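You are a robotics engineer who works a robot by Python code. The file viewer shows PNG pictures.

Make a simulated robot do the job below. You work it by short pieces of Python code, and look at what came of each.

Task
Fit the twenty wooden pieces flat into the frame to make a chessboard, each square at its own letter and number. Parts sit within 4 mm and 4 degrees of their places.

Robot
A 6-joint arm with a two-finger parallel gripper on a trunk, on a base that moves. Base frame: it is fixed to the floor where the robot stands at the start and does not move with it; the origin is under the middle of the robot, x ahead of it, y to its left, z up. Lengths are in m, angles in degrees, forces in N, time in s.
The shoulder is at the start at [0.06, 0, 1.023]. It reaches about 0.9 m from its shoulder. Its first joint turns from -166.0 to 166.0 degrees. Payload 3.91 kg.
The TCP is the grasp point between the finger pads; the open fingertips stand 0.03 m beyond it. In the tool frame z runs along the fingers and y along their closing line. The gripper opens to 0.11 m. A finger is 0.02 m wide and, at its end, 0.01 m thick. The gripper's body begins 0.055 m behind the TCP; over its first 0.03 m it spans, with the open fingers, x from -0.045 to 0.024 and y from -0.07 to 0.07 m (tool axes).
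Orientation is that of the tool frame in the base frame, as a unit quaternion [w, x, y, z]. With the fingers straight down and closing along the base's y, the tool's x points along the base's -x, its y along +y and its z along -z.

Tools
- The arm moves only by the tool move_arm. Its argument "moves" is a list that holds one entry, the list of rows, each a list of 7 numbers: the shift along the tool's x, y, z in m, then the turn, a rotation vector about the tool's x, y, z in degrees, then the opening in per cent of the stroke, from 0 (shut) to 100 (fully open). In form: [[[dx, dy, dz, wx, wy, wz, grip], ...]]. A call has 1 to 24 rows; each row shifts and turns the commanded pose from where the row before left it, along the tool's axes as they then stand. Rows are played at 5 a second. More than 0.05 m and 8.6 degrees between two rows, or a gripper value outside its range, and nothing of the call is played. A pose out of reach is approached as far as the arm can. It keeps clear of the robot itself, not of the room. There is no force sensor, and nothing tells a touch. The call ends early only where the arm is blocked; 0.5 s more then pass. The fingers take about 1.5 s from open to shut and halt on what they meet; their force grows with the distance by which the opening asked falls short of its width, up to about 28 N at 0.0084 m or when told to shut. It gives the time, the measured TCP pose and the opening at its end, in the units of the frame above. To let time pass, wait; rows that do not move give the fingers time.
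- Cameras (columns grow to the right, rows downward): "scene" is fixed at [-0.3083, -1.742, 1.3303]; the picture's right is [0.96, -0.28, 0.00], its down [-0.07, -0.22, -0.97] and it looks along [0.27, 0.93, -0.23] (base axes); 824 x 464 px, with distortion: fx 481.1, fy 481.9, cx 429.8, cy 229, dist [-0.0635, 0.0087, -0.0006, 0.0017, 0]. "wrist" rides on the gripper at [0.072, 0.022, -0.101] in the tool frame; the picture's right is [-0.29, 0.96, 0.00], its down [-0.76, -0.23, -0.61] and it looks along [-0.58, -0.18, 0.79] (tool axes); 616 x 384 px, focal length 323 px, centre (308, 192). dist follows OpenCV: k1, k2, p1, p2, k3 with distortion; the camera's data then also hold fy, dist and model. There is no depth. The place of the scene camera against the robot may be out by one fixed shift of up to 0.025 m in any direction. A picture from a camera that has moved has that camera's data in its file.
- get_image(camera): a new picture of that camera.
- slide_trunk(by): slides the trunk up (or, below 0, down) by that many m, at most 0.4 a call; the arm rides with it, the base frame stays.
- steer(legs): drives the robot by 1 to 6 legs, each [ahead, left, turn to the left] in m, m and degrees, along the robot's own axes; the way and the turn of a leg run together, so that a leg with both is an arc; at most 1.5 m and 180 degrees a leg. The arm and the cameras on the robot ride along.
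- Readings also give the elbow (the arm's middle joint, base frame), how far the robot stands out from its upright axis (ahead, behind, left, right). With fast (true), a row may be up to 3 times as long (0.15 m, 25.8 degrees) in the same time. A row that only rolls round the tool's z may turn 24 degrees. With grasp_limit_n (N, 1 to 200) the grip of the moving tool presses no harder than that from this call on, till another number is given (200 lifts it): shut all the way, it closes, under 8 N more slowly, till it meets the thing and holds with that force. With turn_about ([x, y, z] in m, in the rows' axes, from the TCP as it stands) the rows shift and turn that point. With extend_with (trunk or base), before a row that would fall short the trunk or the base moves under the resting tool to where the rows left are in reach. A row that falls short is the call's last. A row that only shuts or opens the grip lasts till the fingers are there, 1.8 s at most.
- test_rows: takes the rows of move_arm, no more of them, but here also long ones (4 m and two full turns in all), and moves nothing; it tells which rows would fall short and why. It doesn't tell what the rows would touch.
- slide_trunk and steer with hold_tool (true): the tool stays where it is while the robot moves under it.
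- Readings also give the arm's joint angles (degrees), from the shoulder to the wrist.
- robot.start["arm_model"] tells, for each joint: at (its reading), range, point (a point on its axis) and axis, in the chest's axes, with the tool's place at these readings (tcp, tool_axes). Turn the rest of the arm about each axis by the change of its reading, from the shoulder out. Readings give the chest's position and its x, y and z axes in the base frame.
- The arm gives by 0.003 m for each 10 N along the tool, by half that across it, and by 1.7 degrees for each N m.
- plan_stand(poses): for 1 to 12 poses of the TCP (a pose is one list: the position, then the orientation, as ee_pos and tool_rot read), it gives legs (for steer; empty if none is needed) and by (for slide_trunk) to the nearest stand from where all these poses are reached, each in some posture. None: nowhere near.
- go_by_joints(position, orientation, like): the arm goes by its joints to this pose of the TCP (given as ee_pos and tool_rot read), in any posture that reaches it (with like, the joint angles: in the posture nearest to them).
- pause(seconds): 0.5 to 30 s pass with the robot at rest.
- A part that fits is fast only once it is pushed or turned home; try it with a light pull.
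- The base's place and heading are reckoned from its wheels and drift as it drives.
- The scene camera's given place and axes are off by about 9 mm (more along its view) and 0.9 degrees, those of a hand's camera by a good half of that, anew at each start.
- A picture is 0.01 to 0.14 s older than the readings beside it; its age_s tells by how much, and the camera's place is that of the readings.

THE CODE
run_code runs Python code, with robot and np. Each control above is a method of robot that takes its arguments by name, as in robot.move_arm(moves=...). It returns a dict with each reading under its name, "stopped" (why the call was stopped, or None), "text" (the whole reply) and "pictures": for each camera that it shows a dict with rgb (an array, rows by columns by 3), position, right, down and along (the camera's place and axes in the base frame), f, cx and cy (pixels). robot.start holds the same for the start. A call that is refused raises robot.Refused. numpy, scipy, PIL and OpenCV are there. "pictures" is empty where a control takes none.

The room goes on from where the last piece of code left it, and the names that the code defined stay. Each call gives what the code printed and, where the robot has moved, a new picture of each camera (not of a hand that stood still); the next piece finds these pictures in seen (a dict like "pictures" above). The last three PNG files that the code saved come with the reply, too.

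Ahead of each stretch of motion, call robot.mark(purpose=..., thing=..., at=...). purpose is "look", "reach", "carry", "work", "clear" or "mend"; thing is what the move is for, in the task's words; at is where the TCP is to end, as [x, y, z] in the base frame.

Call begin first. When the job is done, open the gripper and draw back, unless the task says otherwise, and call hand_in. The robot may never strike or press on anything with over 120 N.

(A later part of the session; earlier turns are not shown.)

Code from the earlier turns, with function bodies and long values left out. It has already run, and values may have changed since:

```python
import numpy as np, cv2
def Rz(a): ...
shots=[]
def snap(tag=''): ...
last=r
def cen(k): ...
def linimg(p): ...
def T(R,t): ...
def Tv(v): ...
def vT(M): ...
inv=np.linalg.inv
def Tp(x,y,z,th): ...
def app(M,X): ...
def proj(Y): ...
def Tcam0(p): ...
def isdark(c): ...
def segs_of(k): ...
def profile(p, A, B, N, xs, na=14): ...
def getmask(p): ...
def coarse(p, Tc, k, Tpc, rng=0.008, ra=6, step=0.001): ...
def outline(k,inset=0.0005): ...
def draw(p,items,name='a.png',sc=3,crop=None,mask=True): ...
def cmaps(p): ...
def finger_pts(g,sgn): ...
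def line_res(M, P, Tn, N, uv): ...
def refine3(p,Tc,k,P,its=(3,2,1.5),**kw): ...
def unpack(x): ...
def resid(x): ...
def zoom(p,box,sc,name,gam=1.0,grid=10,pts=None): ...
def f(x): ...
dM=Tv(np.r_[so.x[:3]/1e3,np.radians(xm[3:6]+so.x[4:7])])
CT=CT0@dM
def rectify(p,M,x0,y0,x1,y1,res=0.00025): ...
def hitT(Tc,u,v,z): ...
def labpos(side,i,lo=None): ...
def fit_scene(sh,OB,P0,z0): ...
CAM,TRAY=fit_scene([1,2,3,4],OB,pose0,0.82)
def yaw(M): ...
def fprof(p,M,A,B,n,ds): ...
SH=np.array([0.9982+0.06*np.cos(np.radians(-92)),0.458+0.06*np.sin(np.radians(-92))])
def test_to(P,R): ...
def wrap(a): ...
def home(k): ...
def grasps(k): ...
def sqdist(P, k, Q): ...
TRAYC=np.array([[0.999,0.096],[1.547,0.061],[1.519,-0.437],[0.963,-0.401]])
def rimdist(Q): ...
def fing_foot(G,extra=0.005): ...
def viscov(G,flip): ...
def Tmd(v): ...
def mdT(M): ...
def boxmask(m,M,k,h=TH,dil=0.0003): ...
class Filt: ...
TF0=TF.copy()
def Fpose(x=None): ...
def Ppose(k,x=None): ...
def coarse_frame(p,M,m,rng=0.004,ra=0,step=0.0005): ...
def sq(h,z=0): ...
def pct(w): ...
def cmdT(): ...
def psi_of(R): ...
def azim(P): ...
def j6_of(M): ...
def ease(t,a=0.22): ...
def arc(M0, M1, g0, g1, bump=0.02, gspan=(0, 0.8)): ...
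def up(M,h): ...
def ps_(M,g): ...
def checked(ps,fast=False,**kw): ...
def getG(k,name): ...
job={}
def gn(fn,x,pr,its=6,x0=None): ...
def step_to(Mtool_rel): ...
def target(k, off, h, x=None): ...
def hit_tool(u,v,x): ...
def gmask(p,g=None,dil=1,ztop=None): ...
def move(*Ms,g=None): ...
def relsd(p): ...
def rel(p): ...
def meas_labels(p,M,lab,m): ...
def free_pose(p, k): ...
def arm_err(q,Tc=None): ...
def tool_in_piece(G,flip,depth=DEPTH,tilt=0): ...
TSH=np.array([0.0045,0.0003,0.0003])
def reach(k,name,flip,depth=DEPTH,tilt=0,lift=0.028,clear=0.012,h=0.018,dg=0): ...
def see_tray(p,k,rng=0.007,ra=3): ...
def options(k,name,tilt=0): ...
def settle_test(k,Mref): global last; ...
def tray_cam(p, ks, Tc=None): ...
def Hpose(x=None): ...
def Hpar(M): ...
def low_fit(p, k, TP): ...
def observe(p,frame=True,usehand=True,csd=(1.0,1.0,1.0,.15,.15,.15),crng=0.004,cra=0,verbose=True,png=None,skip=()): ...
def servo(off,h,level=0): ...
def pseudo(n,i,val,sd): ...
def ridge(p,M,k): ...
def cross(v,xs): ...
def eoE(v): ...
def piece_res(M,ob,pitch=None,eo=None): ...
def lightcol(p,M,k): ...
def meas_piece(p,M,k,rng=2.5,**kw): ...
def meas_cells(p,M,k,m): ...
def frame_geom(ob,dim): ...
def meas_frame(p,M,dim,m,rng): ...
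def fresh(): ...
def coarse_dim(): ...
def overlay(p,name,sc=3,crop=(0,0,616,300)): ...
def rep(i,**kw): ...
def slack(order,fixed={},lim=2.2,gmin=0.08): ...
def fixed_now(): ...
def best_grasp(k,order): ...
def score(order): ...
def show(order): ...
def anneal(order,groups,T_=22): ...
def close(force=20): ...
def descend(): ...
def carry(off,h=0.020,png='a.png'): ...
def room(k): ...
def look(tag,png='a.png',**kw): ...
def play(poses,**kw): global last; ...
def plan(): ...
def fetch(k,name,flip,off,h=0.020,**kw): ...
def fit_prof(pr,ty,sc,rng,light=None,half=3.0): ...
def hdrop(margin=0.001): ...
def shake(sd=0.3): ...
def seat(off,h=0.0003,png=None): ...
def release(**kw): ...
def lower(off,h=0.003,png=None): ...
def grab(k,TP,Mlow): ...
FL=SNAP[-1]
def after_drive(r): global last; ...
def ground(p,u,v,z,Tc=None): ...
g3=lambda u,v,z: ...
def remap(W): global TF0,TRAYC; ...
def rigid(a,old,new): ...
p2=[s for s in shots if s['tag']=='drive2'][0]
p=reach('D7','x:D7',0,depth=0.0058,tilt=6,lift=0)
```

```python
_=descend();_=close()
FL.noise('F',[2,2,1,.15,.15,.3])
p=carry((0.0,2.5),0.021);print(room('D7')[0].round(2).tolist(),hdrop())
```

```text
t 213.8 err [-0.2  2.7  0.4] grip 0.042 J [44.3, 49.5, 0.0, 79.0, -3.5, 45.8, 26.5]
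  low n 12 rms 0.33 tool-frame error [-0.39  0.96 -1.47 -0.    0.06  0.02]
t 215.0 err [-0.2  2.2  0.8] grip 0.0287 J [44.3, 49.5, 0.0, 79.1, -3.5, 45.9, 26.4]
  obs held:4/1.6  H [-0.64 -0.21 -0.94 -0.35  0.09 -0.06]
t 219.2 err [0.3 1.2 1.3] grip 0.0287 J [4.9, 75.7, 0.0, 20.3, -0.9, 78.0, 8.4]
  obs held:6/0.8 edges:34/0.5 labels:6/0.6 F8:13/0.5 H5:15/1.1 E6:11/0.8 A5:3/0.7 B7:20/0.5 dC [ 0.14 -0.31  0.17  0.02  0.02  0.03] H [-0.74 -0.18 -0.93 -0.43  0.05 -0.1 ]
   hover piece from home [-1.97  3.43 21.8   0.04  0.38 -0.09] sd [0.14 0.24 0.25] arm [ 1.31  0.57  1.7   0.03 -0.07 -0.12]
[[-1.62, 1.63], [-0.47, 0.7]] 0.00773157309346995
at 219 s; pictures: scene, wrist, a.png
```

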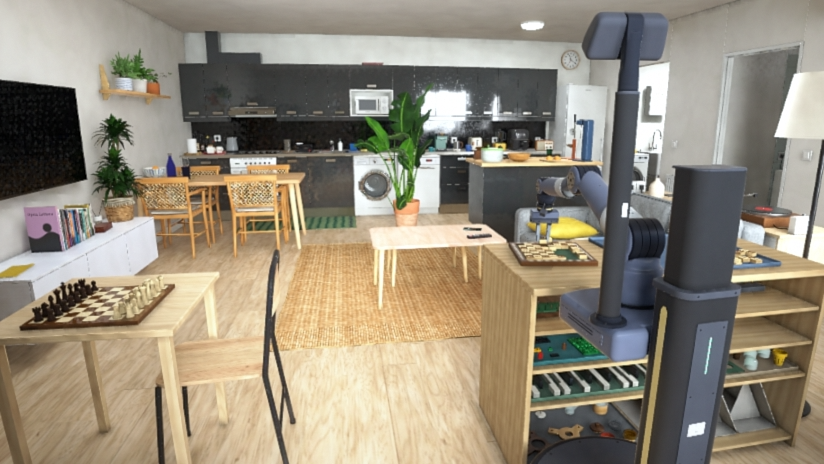

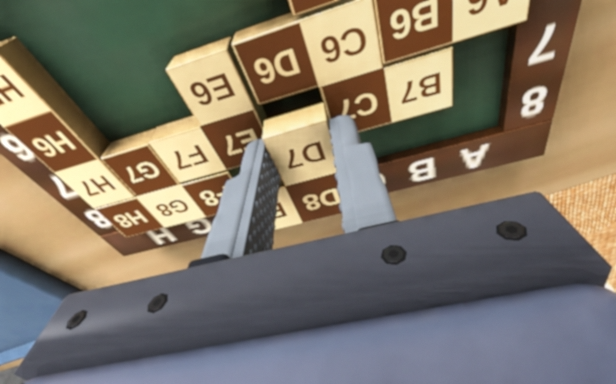

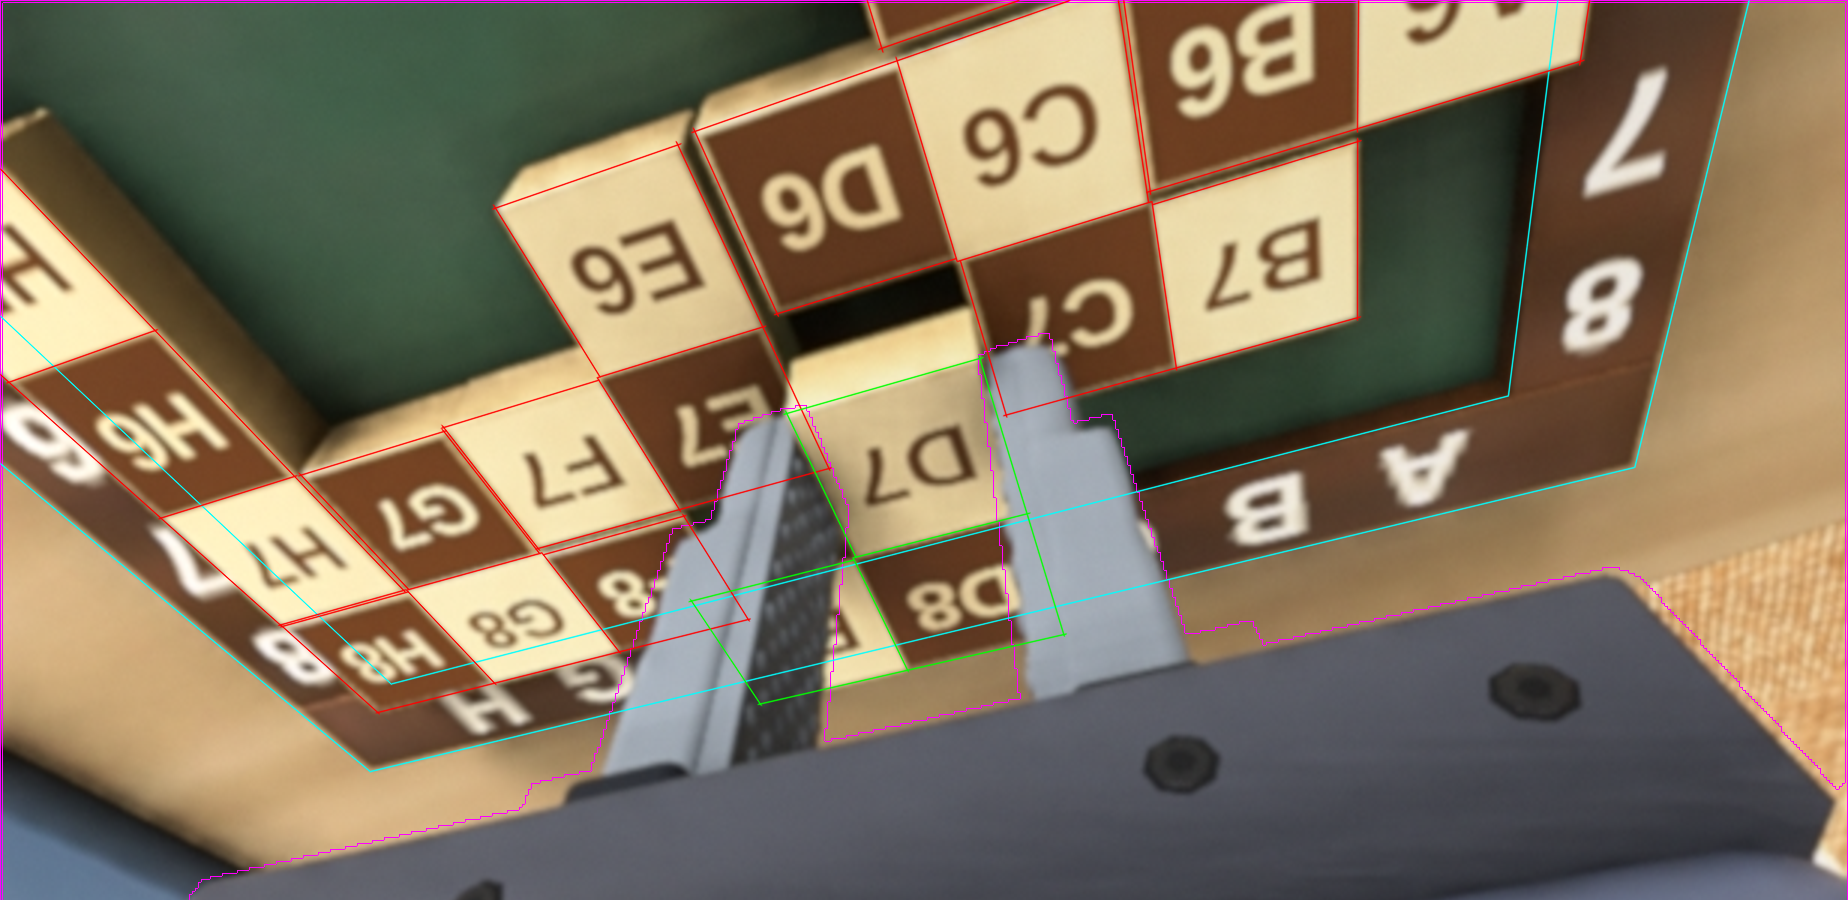

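```python
p=lower((0.0,2.0),0.0172)
r_=p['rel'];rm=room('D7')[0];print(rm.round(2).tolist())
if rm[0,0]+0.4<r_[0]<rm[0,1]-0.4 and r_[1]>rm[1,0]+0.5:
    p=lower((0.0,1.6),0.009,png='a.png')
```

```text
t 220.1 err [1.1 1.1 2.5] grip 0.0287 J [5.0, 75.2, 0.0, 21.7, -0.9, 77.0, 8.3]
  !! piece moved in the hand? 3 [ 0.   -0.03 -0.02 -0.07 -0.    0.23]
  obs edges:34/0.5 labels:6/0.6 F8:14/0.5 H5:15/1.1 E6:11/0.8 A5:3/0.2 B7:20/0.5 dC [ 0.07  0.8   0.19 -0.03  0.04 -0.01] H [-0.74 -0.18 -0.93 -0.43  0.05 -0.1 ]
   in piece from home [-0.34  1.57 18.93  0.04  0.39 -0.1 ] sd [0.13 0.23 0.24] arm [ 0.29  0.49  1.71  0.02 -0.05 -0.25]
[[-1.6, 1.63], [-0.5, 0.7]]
t 220.9 err [0.1 1.1 2.9] grip 0.0287 J [5.0, 75.8, 0.0, 22.1, -0.9, 76.1, 7.8]
  !! piece moved in the hand? 4 [-0.08 -0.13  0.18  0.58  0.01  0.35]
  obs edges:36/0.6 labels:6/0.6 F8:16/0.7 H5:13/0.9 E6:10/0.9 B4:1/0.1 A5:3/0.2 B7:20/0.6 dC [-1.14  0.51 -0.29  0.   -0.   -0.03] H [-0.74 -0.18 -0.93 -0.43  0.05 -0.1 ]
   in piece from home [-0.67  1.07  9.11 -0.03  0.36  0.38] sd [0.12 0.23 0.24] arm [-0.01  1.62  1.65  0.01  0.03  0.12]
at 221 s; pictures: scene, wrist, a.png
```

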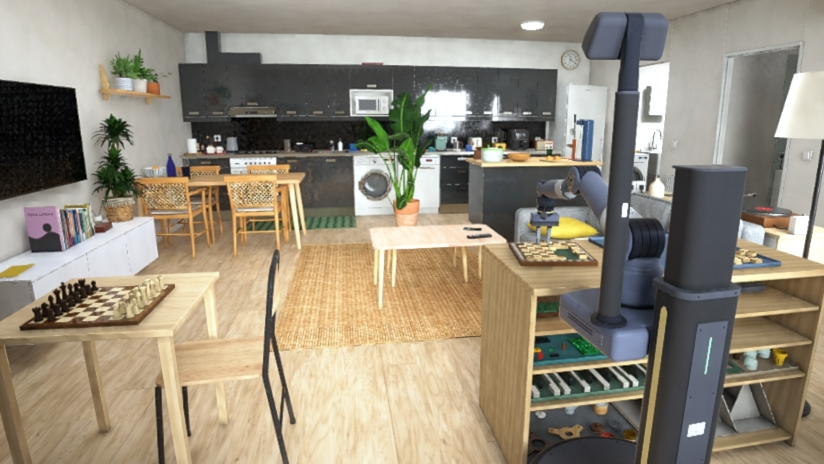

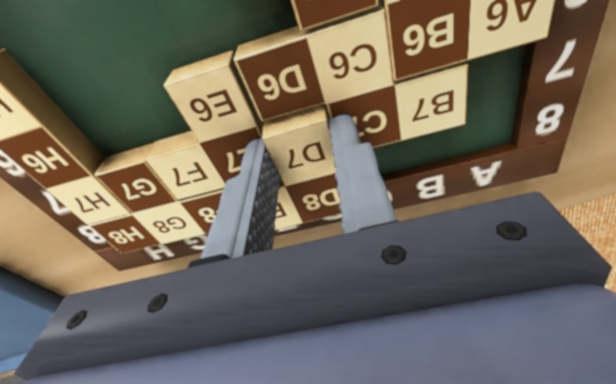

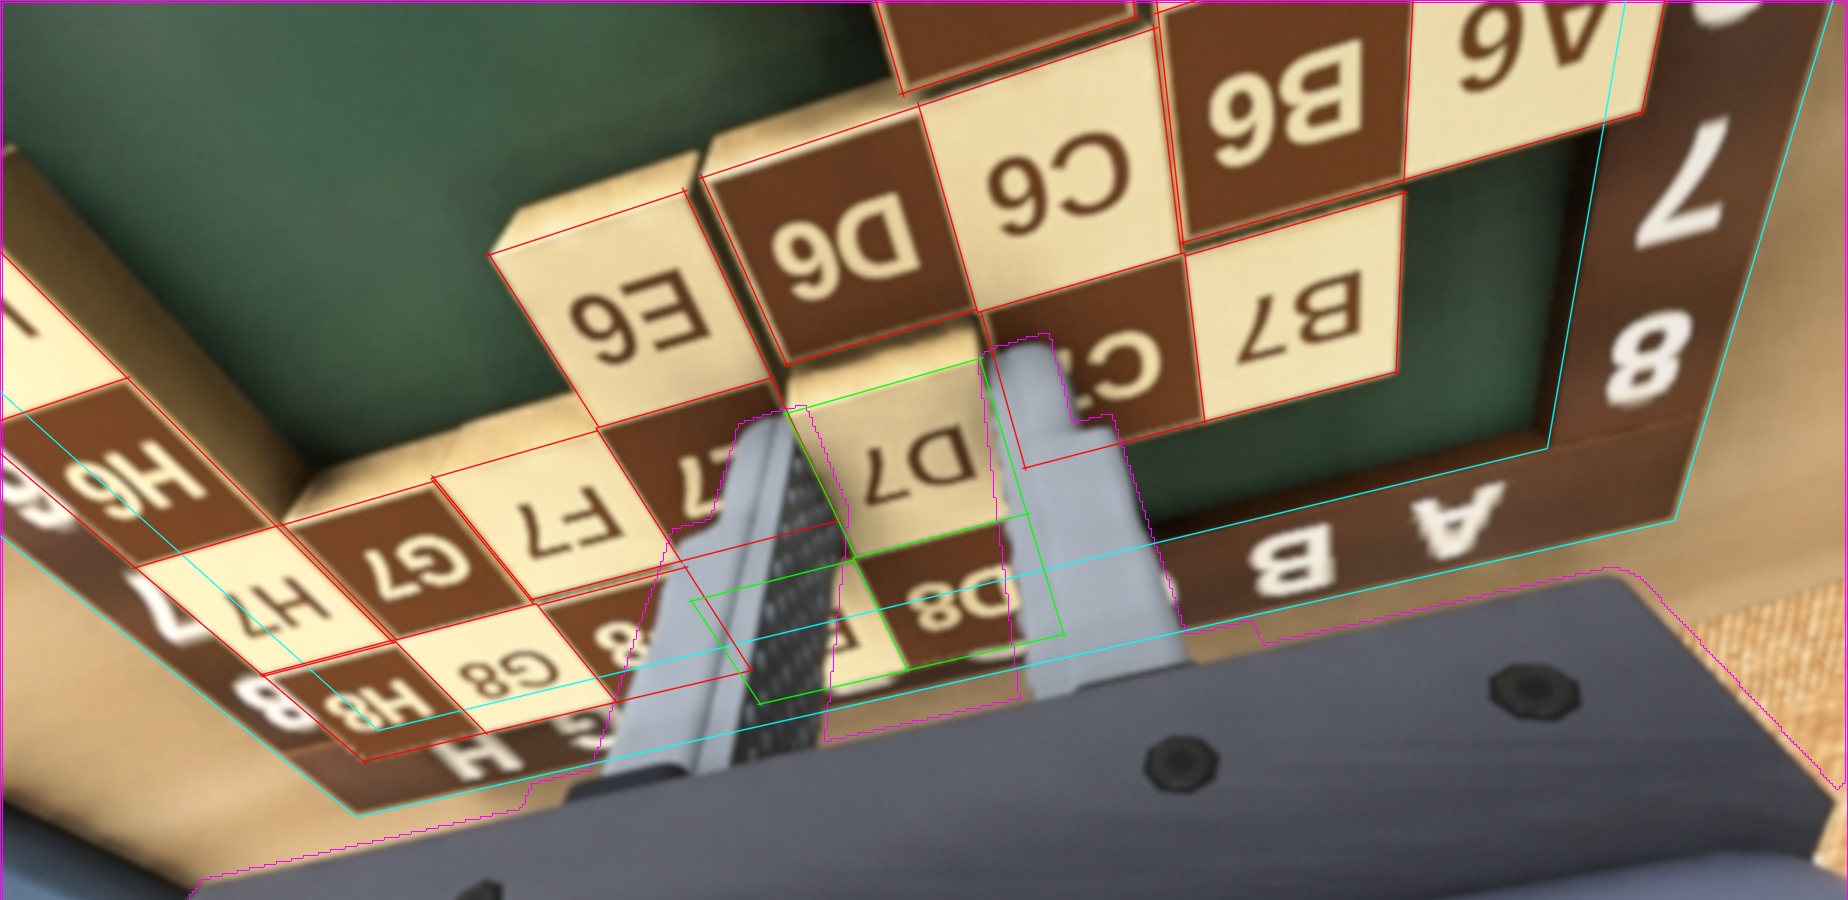

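```python
p=seat((0.3,-0.7),0.0072,png='a.png');print(room('D7')[0].round(2).tolist(),FL.g('E6'),FL.g('B7'))
```

```text
t 221.4 err [-1.5  1.5  3.5] grip 0.0287 J [5.0, 75.5, 0.0, 22.9, -0.9, 75.5, 8.3]
  obs edges:34/0.5 labels:6/0.5 F8:12/0.6 H5:13/1.0 E6:9/0.3 A5:3/0.1 B7:19/0.5 dC [-0.11  0.02  0.22  0.04 -0.03  0.04] H [-0.74 -0.18 -0.93 -0.43  0.05 -0.1 ]
   down piece from home [-0.17  0.17  8.76  0.07  0.43 -0.09] sd [0.14 0.24 0.24] arm [ 0.84  2.05  3.24  0.05 -0.09  0.04]
[[-1.56, 1.66], [-0.54, 0.7]] [ 1.3036611   0.25467798 -0.12492183] [-0.76826208 -0.53986872 -0.11408274]
at 221 s; pictures: scene, wrist, a.png
```

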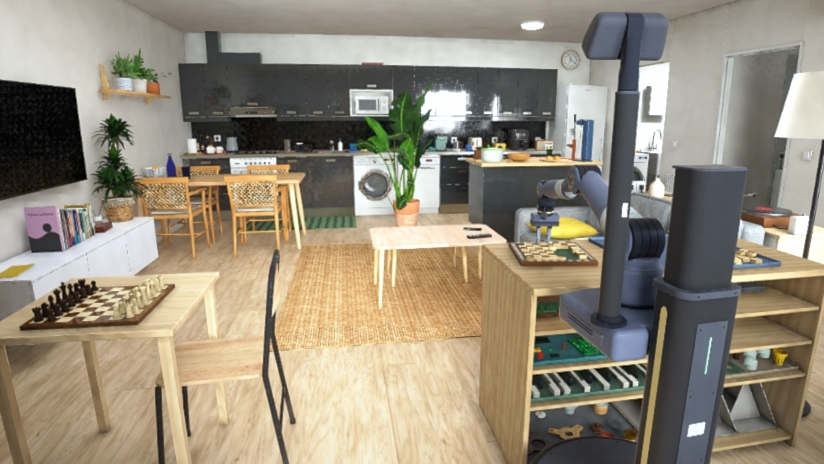

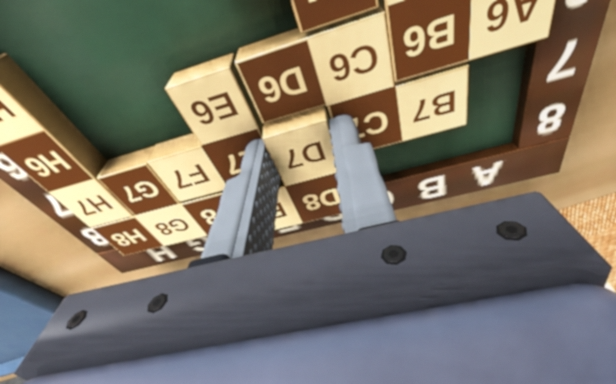

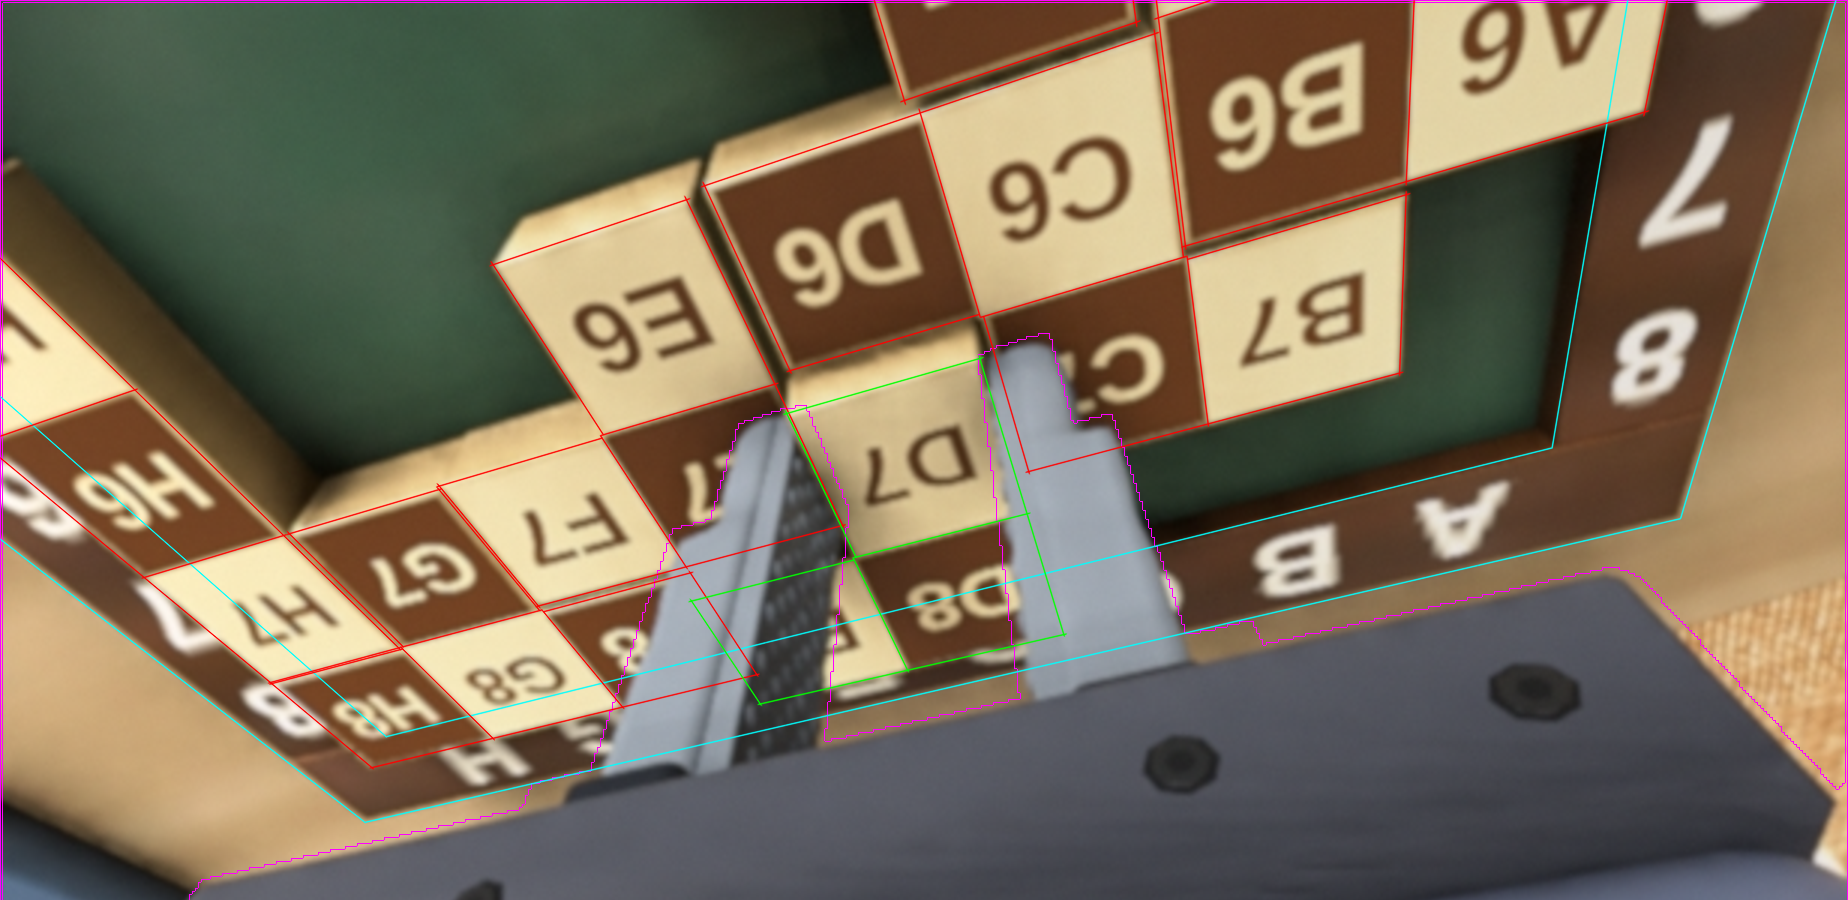

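```python
M1=servo((0.1,-0.6),0.0072);move(M1);shake(0.2);p=look('down',png=None);print(room('D7')[0].round(2).tolist(),FL.g('E6'),FL.g('B7'))
```

```text
t 221.8 err [-1.6  2.1  5. ] grip 0.0287 J [5.0, 75.4, 0.0, 23.3, -0.8, 75.1, 8.2]
  obs edges:35/0.6 labels:6/0.5 F8:13/0.7 H5:13/1.0 E6:9/0.3 A5:3/0.1 B7:19/0.5 dC [-0.29 -0.4  -0.41 -0.02 -0.08 -0.04] H [-0.74 -0.18 -0.93 -0.43  0.05 -0.1 ]
   down piece from home [-0.08 -0.01  8.78  0.22  0.46 -0.09] sd [0.14 0.24 0.24] arm [ 1.53  2.22  4.77  0.09 -0.25 -0.04]
[[-1.54, 1.66], [-0.55, 0.7]] [ 1.32002436  0.25417454 -0.0963491 ] [-0.75109253 -0.52997297 -0.11987837]
at 222 s; pictures: scene, wrist
```

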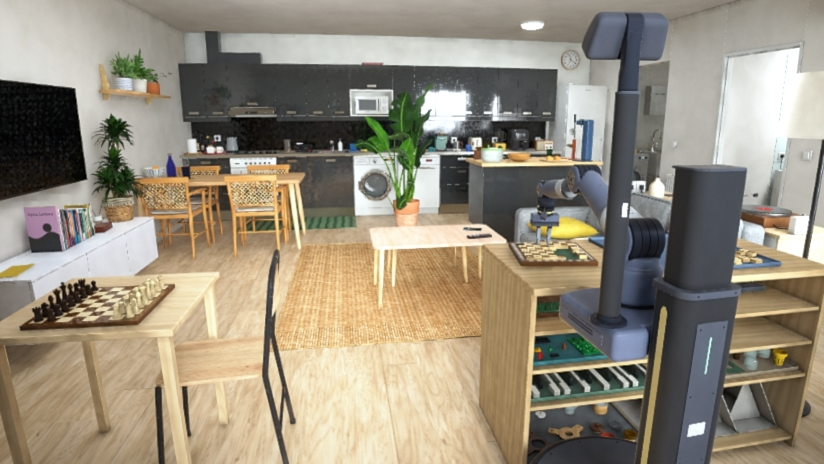

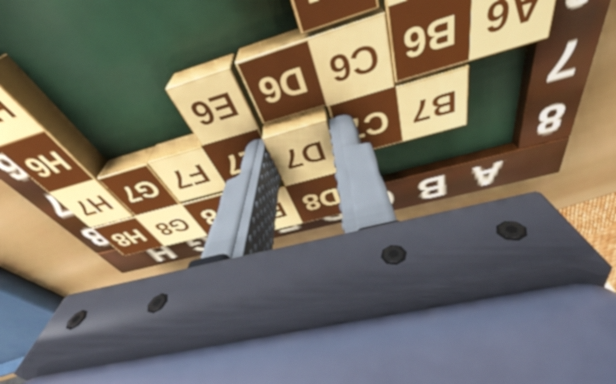

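```python
move(up(cmdT(),0.0038));p=look('down',png='a.png');print(room('D7')[0].round(2).tolist(),FL.g('E6'),FL.g('B7'))
```

```text
t 222.4 err [0.5 1.  1.6] grip 0.0287 J [5.1, 75.2, 0.0, 23.5, -0.9, 75.3, 8.2]
  !! piece moved in the hand? 4 [-0.04 -0.09  0.1   0.33  0.01  0.29]
  obs edges:35/0.5 labels:6/0.5 F8:13/0.7 H5:14/1.1 E6:9/3.1 B4:2/0.1 A5:5/0.4 B7:19/0.6 dC [-0.56 -0.03  0.25 -0.02  0.07  0.02] H [-0.74 -0.18 -0.93 -0.43  0.05 -0.1 ]
   down piece from home [ 1.1  -1.24  8.75 -0.04  0.38 -0.07] sd [0.13 0.23 0.24] arm [ 0.35  1.34  1.07  0.03  0.03 -0.02]
[[-1.54, 1.6], [-0.68, 0.7]] [ 1.36425148  0.15264811 -0.04475545] [-0.75621043 -0.53146308 -0.1204823 ]
at 222 s; pictures: scene, wrist, a.png
```

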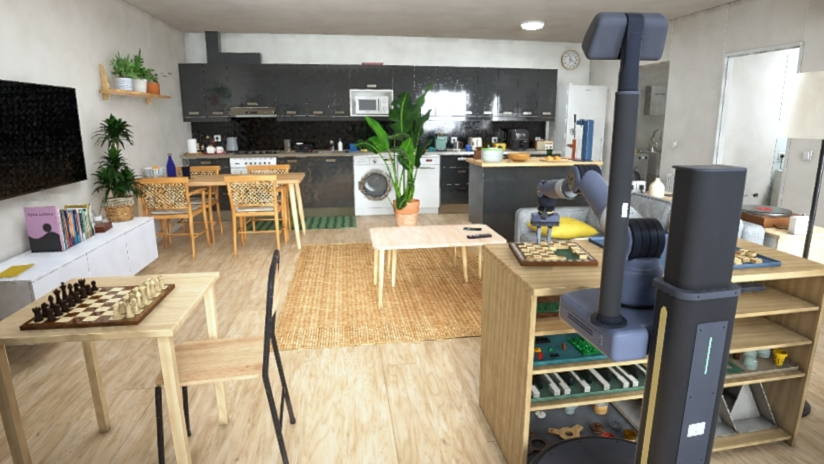

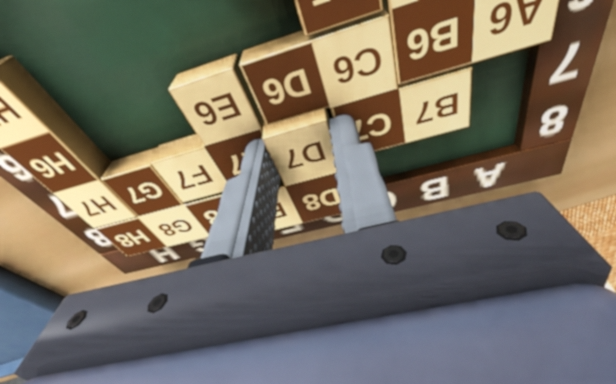

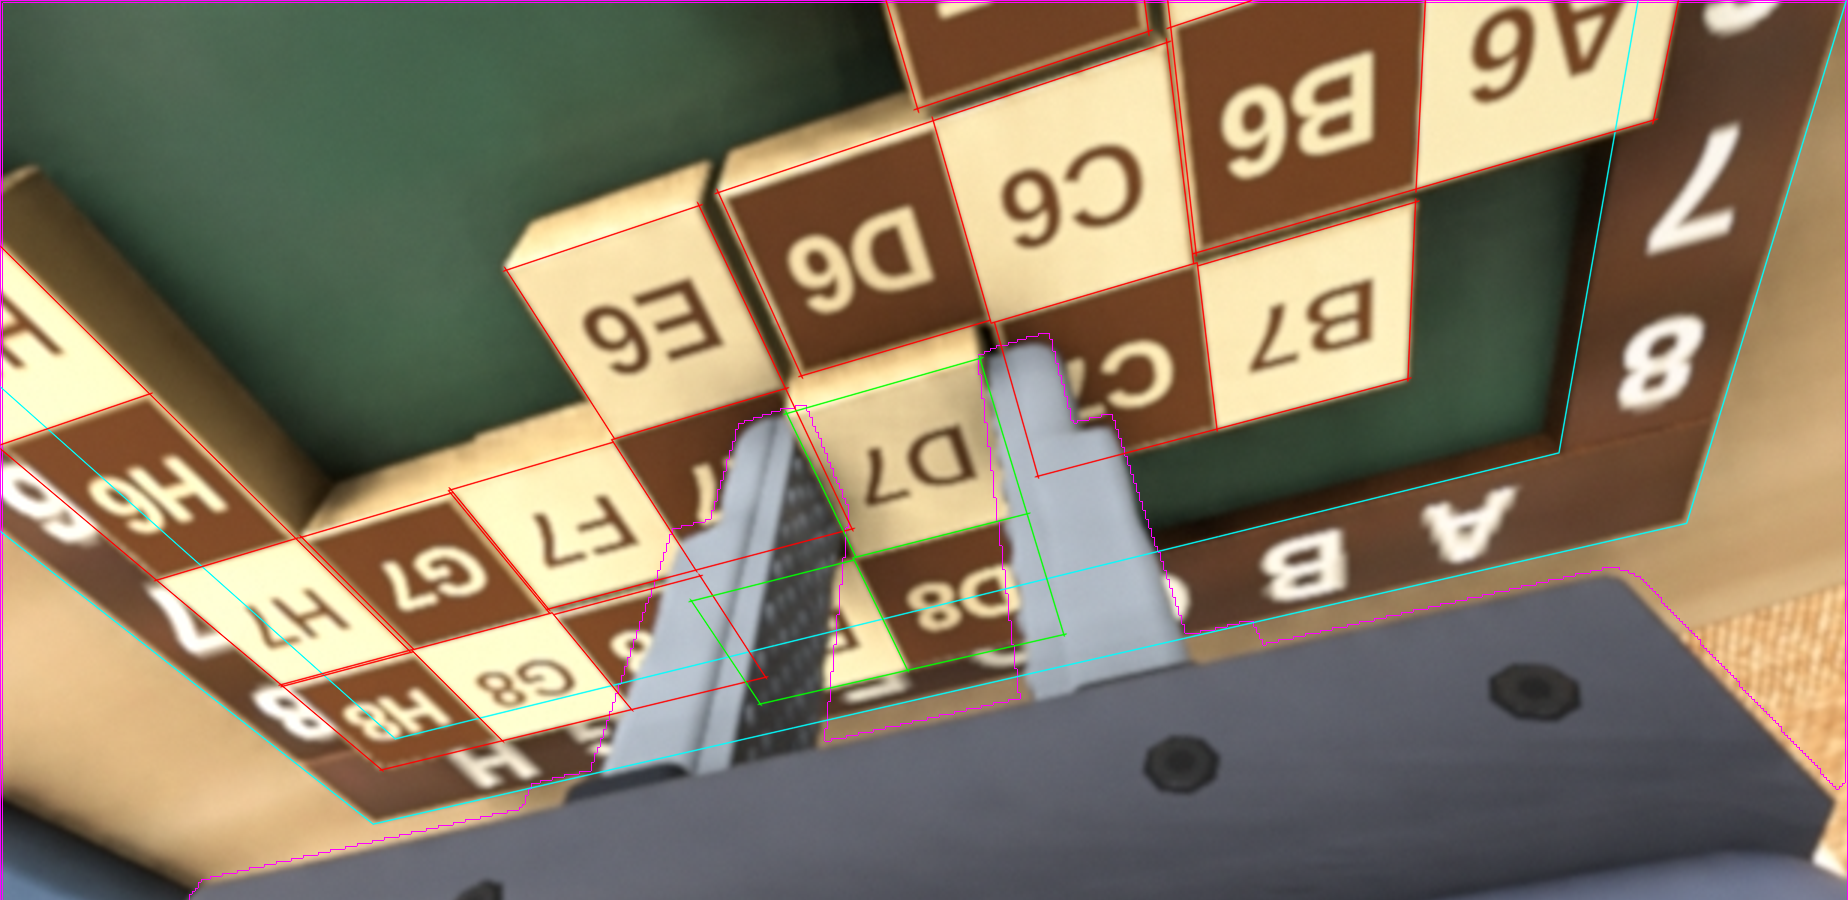

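```python
FL.noise('E6',[.4,.8,.6]);print(release(png='a.png'))
```

```text
t 223.0 err [1.  0.6 1.7] grip 0.0364 J [5.1, 75.2, 0.0, 23.5, -0.9, 75.4, 8.2]
  obs edges:30/0.5 labels:6/0.4 F8:10/0.3 H5:15/1.1 E6:8/1.1 A5:5/0.3 B7:20/0.5 D7:9/0.6 dC [-0.45 -0.01  0.14 -0.01  0.04  0.02] 
  laid D7 [ 1.12 -0.01 -0.19] free fit [ 1.14  0.19 -0.23  0.58 -0.1  -0.26] sd z,tilt [0.91 0.67 0.65] 13 0.16 zp [7.97] arm [-0.01  0.84  1.27 -0.01  0.13 -0.03]
  all {'F8': [0.7, 0.6, 0.1], 'H5': [1.0, 1.2, 0.3], 'A1': [-1.0, -0.9, -0.3], 'C1': [-0.2, -0.6, 0.1], 'B2': [1.4, -1.2, -0.1], 'D2': [0.8, -1.5, -0.2], 'A3': [-0.4, -0.3, -0.0], 'H2': [-0.0, -0.6, -0.0], 'E6': [1.4, -0.6, 0.1], 'B4': [1.0, -1.5, -0.3], 'A5': [-0.4, -1.3, -0.4], 'B7': [-0.7, -0.6, -0.2], 'D7': [1.1, -0.0, -0.2]} [119.94 145.99   6.53   0.98]
True
at 223 s; pictures: scene, wrist, a.png
```

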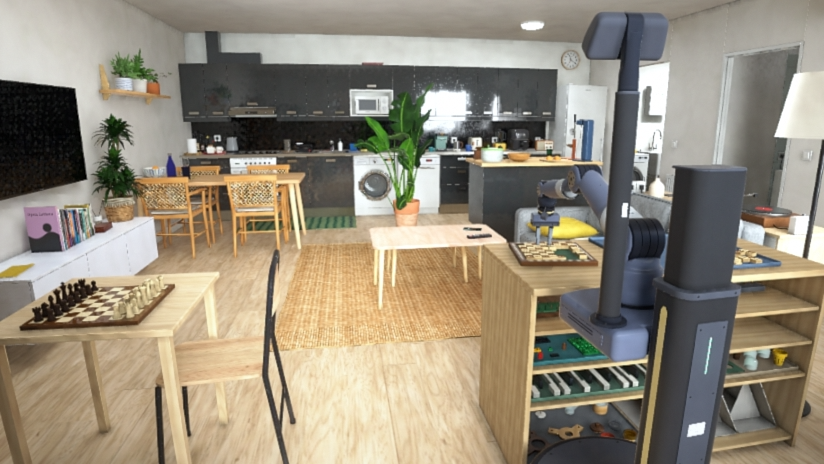

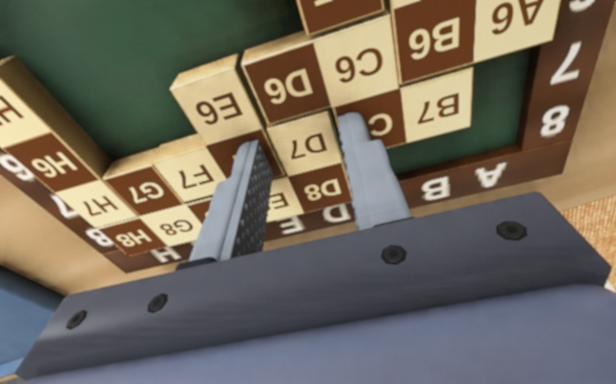

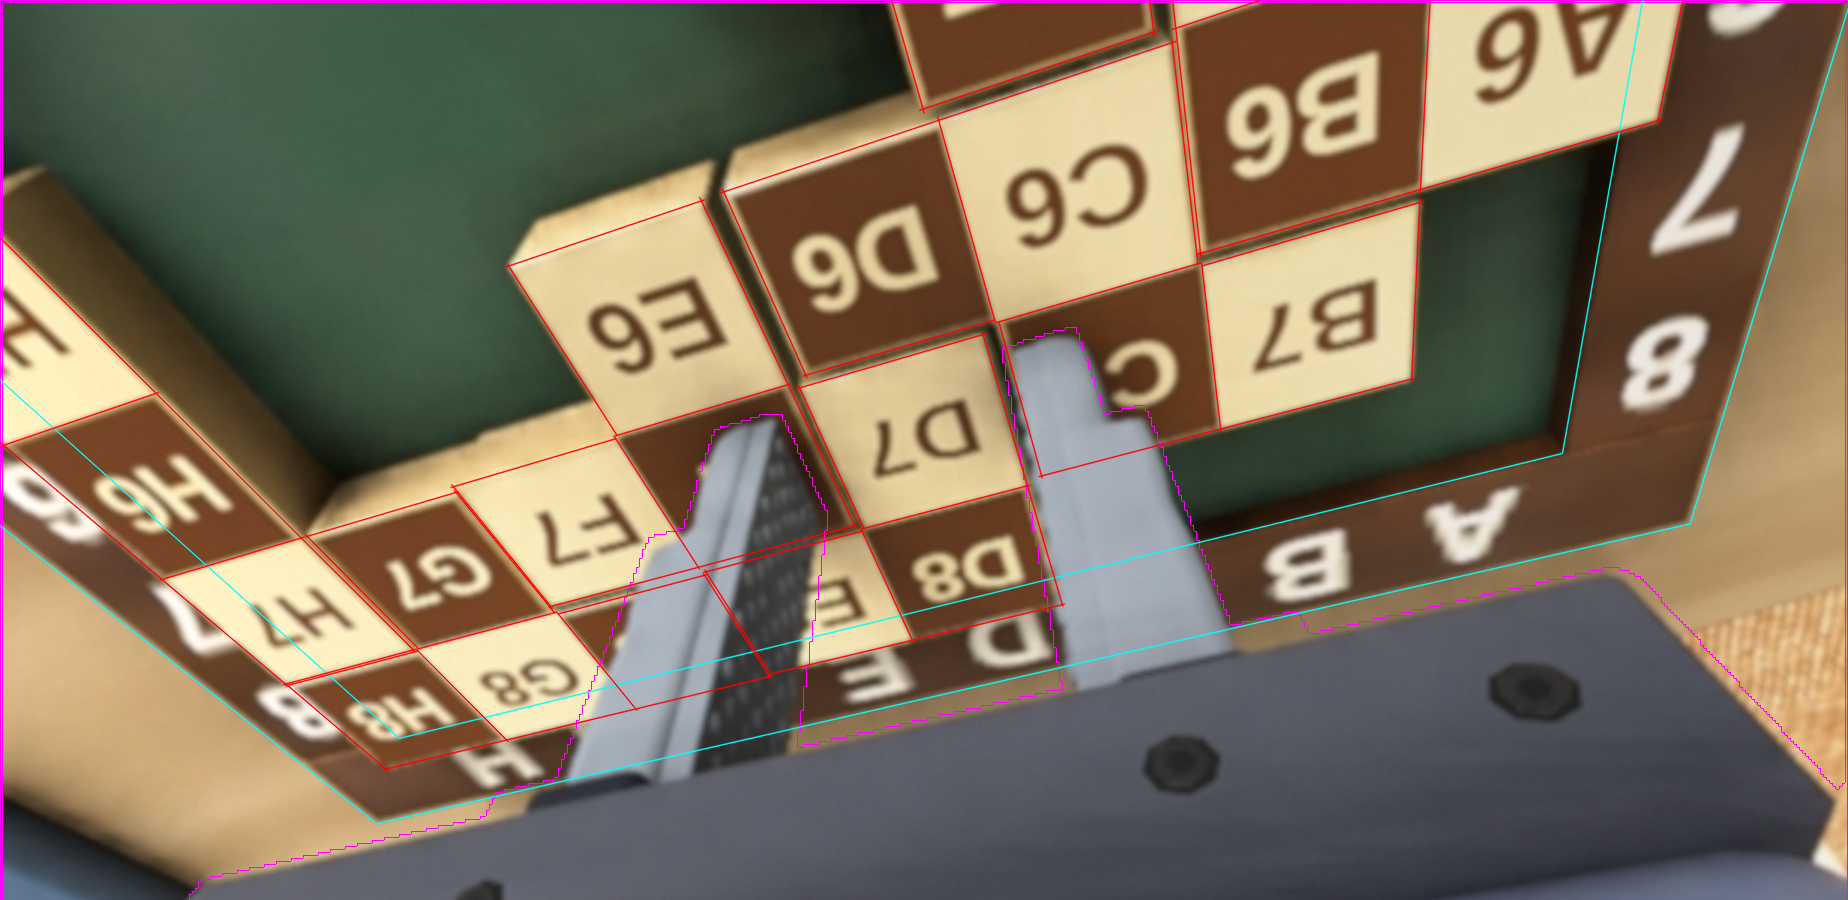

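```python
TSH[:]=(0.002,0.003,0.0003);MEAN=np.array([0.3,0.5,1.3])
p=reach('A7','x:A7',0,depth=0.0045,tilt=9,clear=0.011)
```

```text
t 227.6 err [-0.6  1.   0.4] grip 0.0402 J [59.1, 65.3, 0.0, 41.9, 5.0, 65.0, -32.1]
  tray A7 score 0.84 vis 0.71 n 19 rms 0.17 world shift [ 1.2  4.1 -0.3] 2.4
at 228 s; pictures: scene, wrist
```

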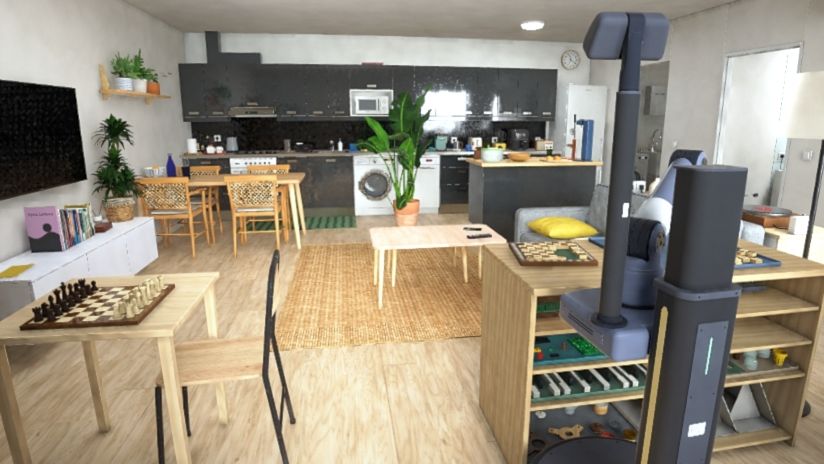

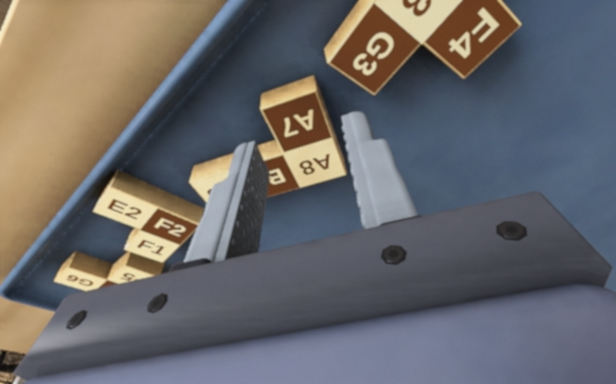

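```python
Tc=Tcam0(p)@dM;PA=Tc@job['Mpre']
for uv in ((376,95),(327,62),(422,42),(464,79)):
    g=ground(p,*uv,PA[2,3]);print(uv,((app(inv(PA),np.r_[g,PA[2,3]])[:2]-job['G']['g'])*1e3).round(1))
print(job['G']['g'],job['op'])
```

```text
(376, 95) [-41.2  -1.1]
(327, 62) [-23.4 -25.1]
(422, 42) [-64.8 -19.2]
(464, 79) [-82.5   5.6]
[-0.0225 -0.0225] 36.36363636363636
at 228 s; pictures: none, as the robot has not moved
```

```python
p=descend()
e=mdT(CT@job['Mlow']@job['TP'])
if e[2]<0.9:
    _=close()
```

```text
t 228.6 err [-0.2 -0.3  1.1] grip 0.0402 J [59.4, 67.7, 0.0, 41.7, 5.4, 63.2, -34.9]
  low n 16 rms 0.22 tool-frame error [-0.24  0.26 -0.9  -0.02 -0.06  0.  ]
t 229.8 err [ 0.2 -0.2  1.3] grip 0.0284 J [59.4, 67.9, 0.0, 41.1, 5.4, 63.7, -34.9]
  obs held:8/1.0  H [-0.08 -0.31 -0.92 -0.07 -0.08  0.01]
at 230 s; pictures: scene, wrist
```

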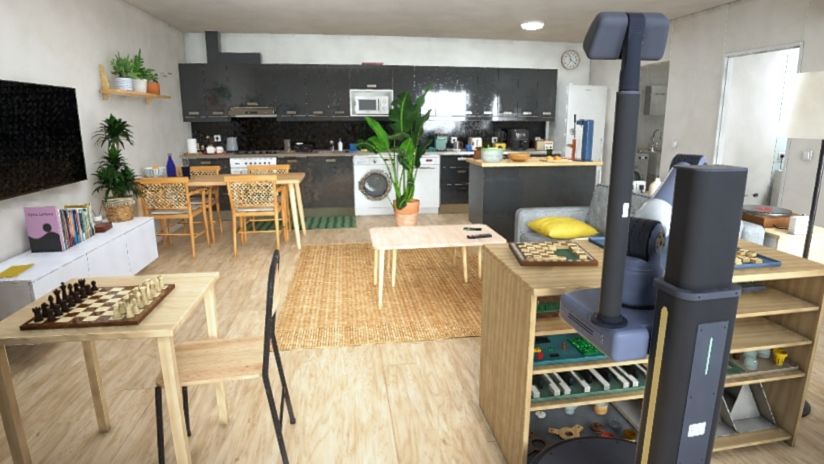

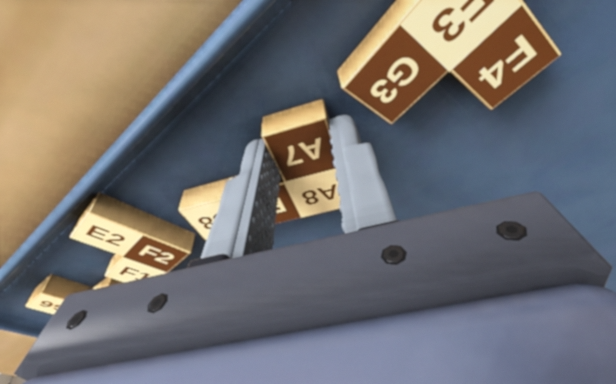

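```python
BIAS=np.array([0.0005,-0.0005,-0.001])
p=carry((-2.0,1.6),0.020);rm=room('A7')[0];print(rm.round(2).tolist(),hdrop())
```

```text
t 235.4 err [0.8 0.6 2. ] grip 0.0284 J [-2.9, 77.9, 0.0, 15.8, -2.4, 77.8, 16.0]
  obs held:8/0.8 edges:17/0.5 labels:2/0.4 F8:9/0.6 E6:9/0.9 B4:7/0.4 A5:13/0.6 B7:18/0.4 D7:8/0.8 dC [ 0.86  0.01  0.52  0.02 -0.05  0.03] H [-0.04 -0.25 -0.96 -0.06 -0.08 -0.  ]
   hover piece from home [-3.44  0.94 20.28 -0.22 -0.06  0.09] sd [0.12 0.24 0.26] arm [0.15 1.85 1.42 0.11 0.24 0.11]
[[-0.7, 0.11], [-1.43, 0.7]] 0.006457251134233377
at 235 s; pictures: scene, wrist, a.png
```

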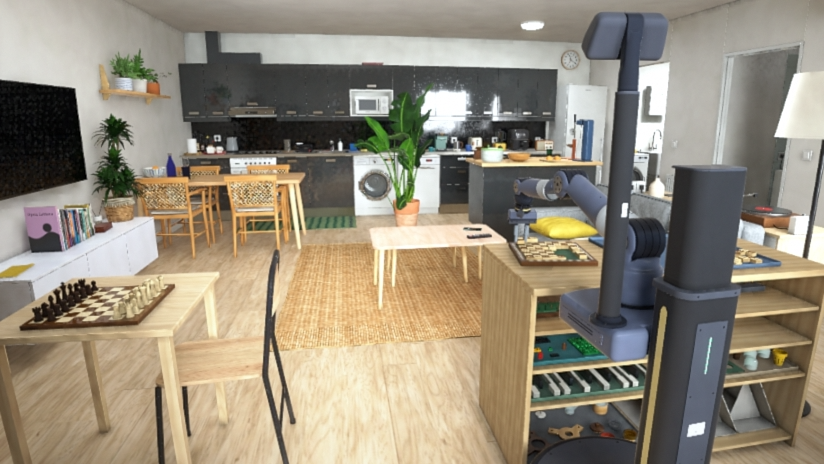

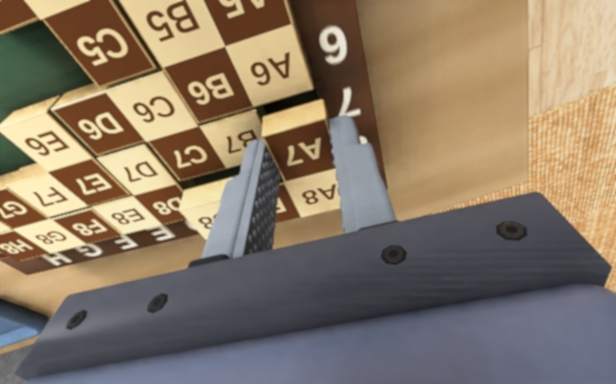

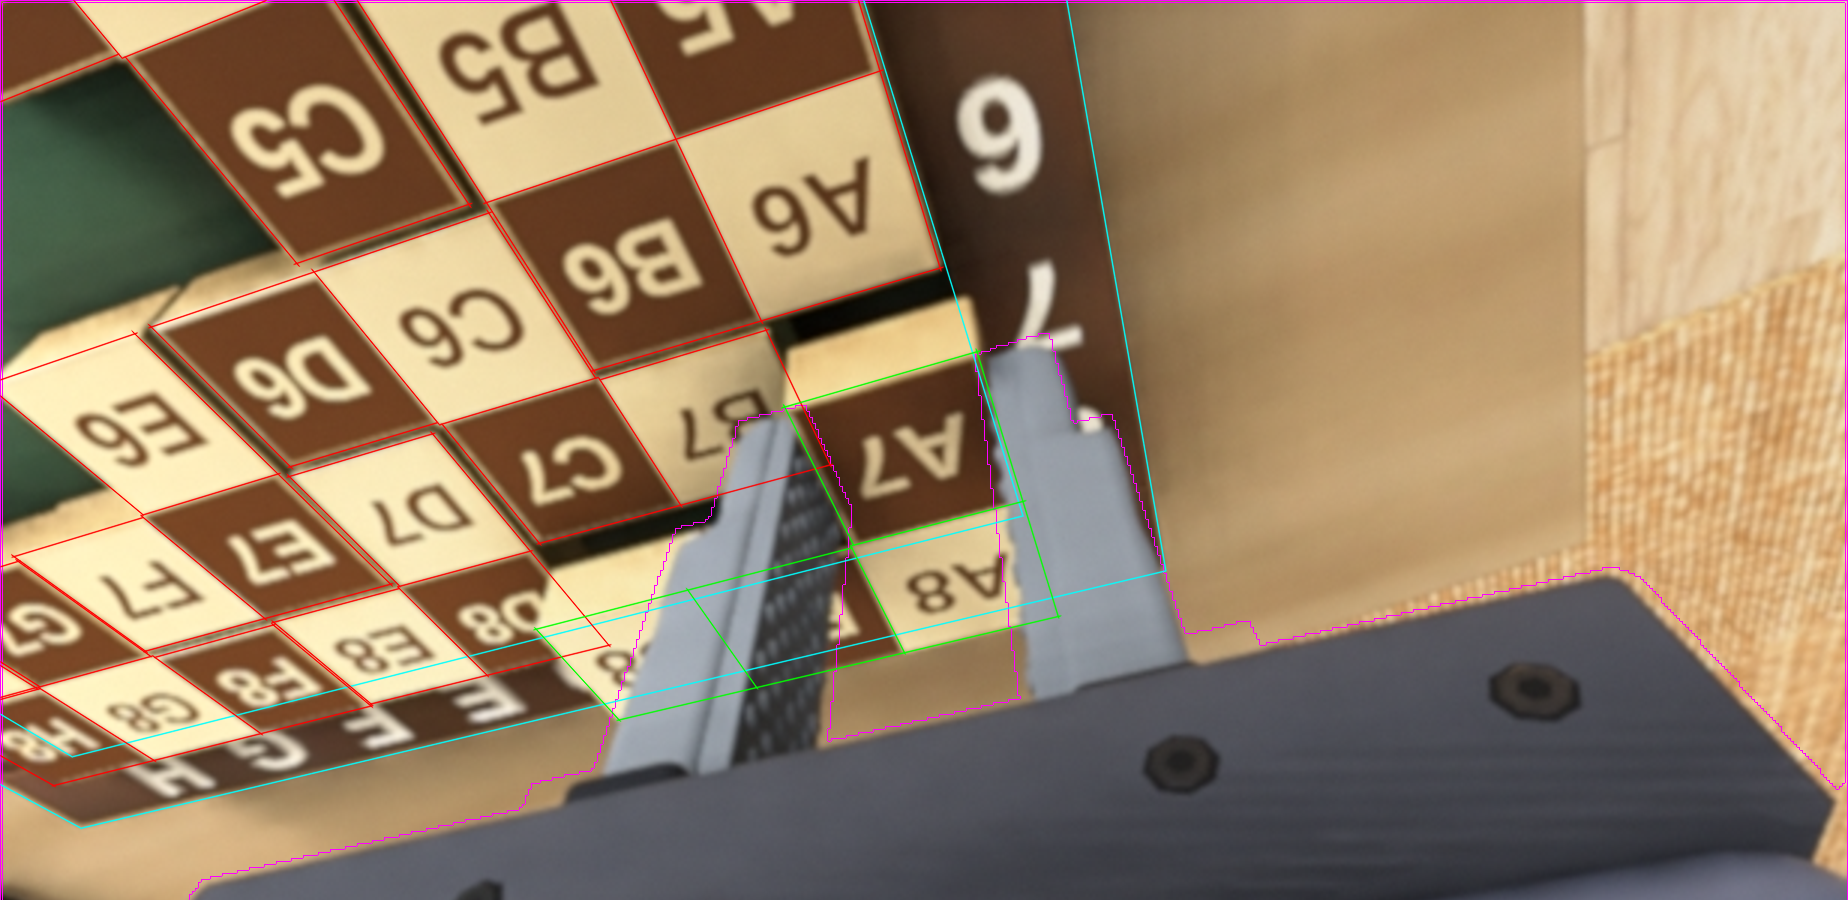

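```python
p=lower((-2.0,1.0),0.0098)
r_=p['rel']
if 8.0<r_[2]<11.8:
    M1=servo((0.7,-1.0),0.0083);move(M1);shake(0.3);FL.noise('B7',[.6,.3,.3]);p=look('side',png='a.png')
    print(room('A7')[0].round(2).tolist(),FL.g('B7'))
```

```text
t 236.5 err [-1.1  0.6  1.7] grip 0.0284 J [-2.9, 78.4, 0.0, 16.6, -2.5, 76.6, 16.0]
  obs edges:17/0.7 labels:2/0.2 F8:9/0.9 E6:6/1.0 B4:8/0.4 A5:13/0.6 B7:17/0.4 D7:8/0.6 dC [ 0.07 -0.32  0.54  0.06 -0.04  0.02] H [-0.04 -0.25 -0.96 -0.06 -0.08 -0.  ]
   in piece from home [-3.39  0.59 10.34 -0.2  -0.05  0.08] sd [0.12 0.23 0.25] arm [0.1  2.13 1.98 0.11 0.21 0.19]
t 237.2 err [-0.1  0.2  1.4] grip 0.0284 J [-2.6, 77.8, 0.0, 18.2, -2.4, 75.6, 15.8]
  obs edges:20/0.6 labels:2/0.2 F8:9/0.9 E6:9/0.7 B4:8/0.4 A5:11/0.6 B7:16/0.3 D7:8/0.5 dC [-0.82 -0.07  0.43  0.   -0.07 -0.02] H [-0.04 -0.25 -0.96 -0.06 -0.08 -0.  ]
   side piece from home [ 0.19 -0.68  8.3  -0.12 -0.01  0.11] sd [0.12 0.26 0.26] arm [0.47 2.66 2.02 0.14 0.12 0.3 ]
[[-0.7, 0.49], [-1.66, 0.7]] [-0.36062137 -0.8387811  -0.03545133]
at 237 s; pictures: scene, wrist, a.png
```

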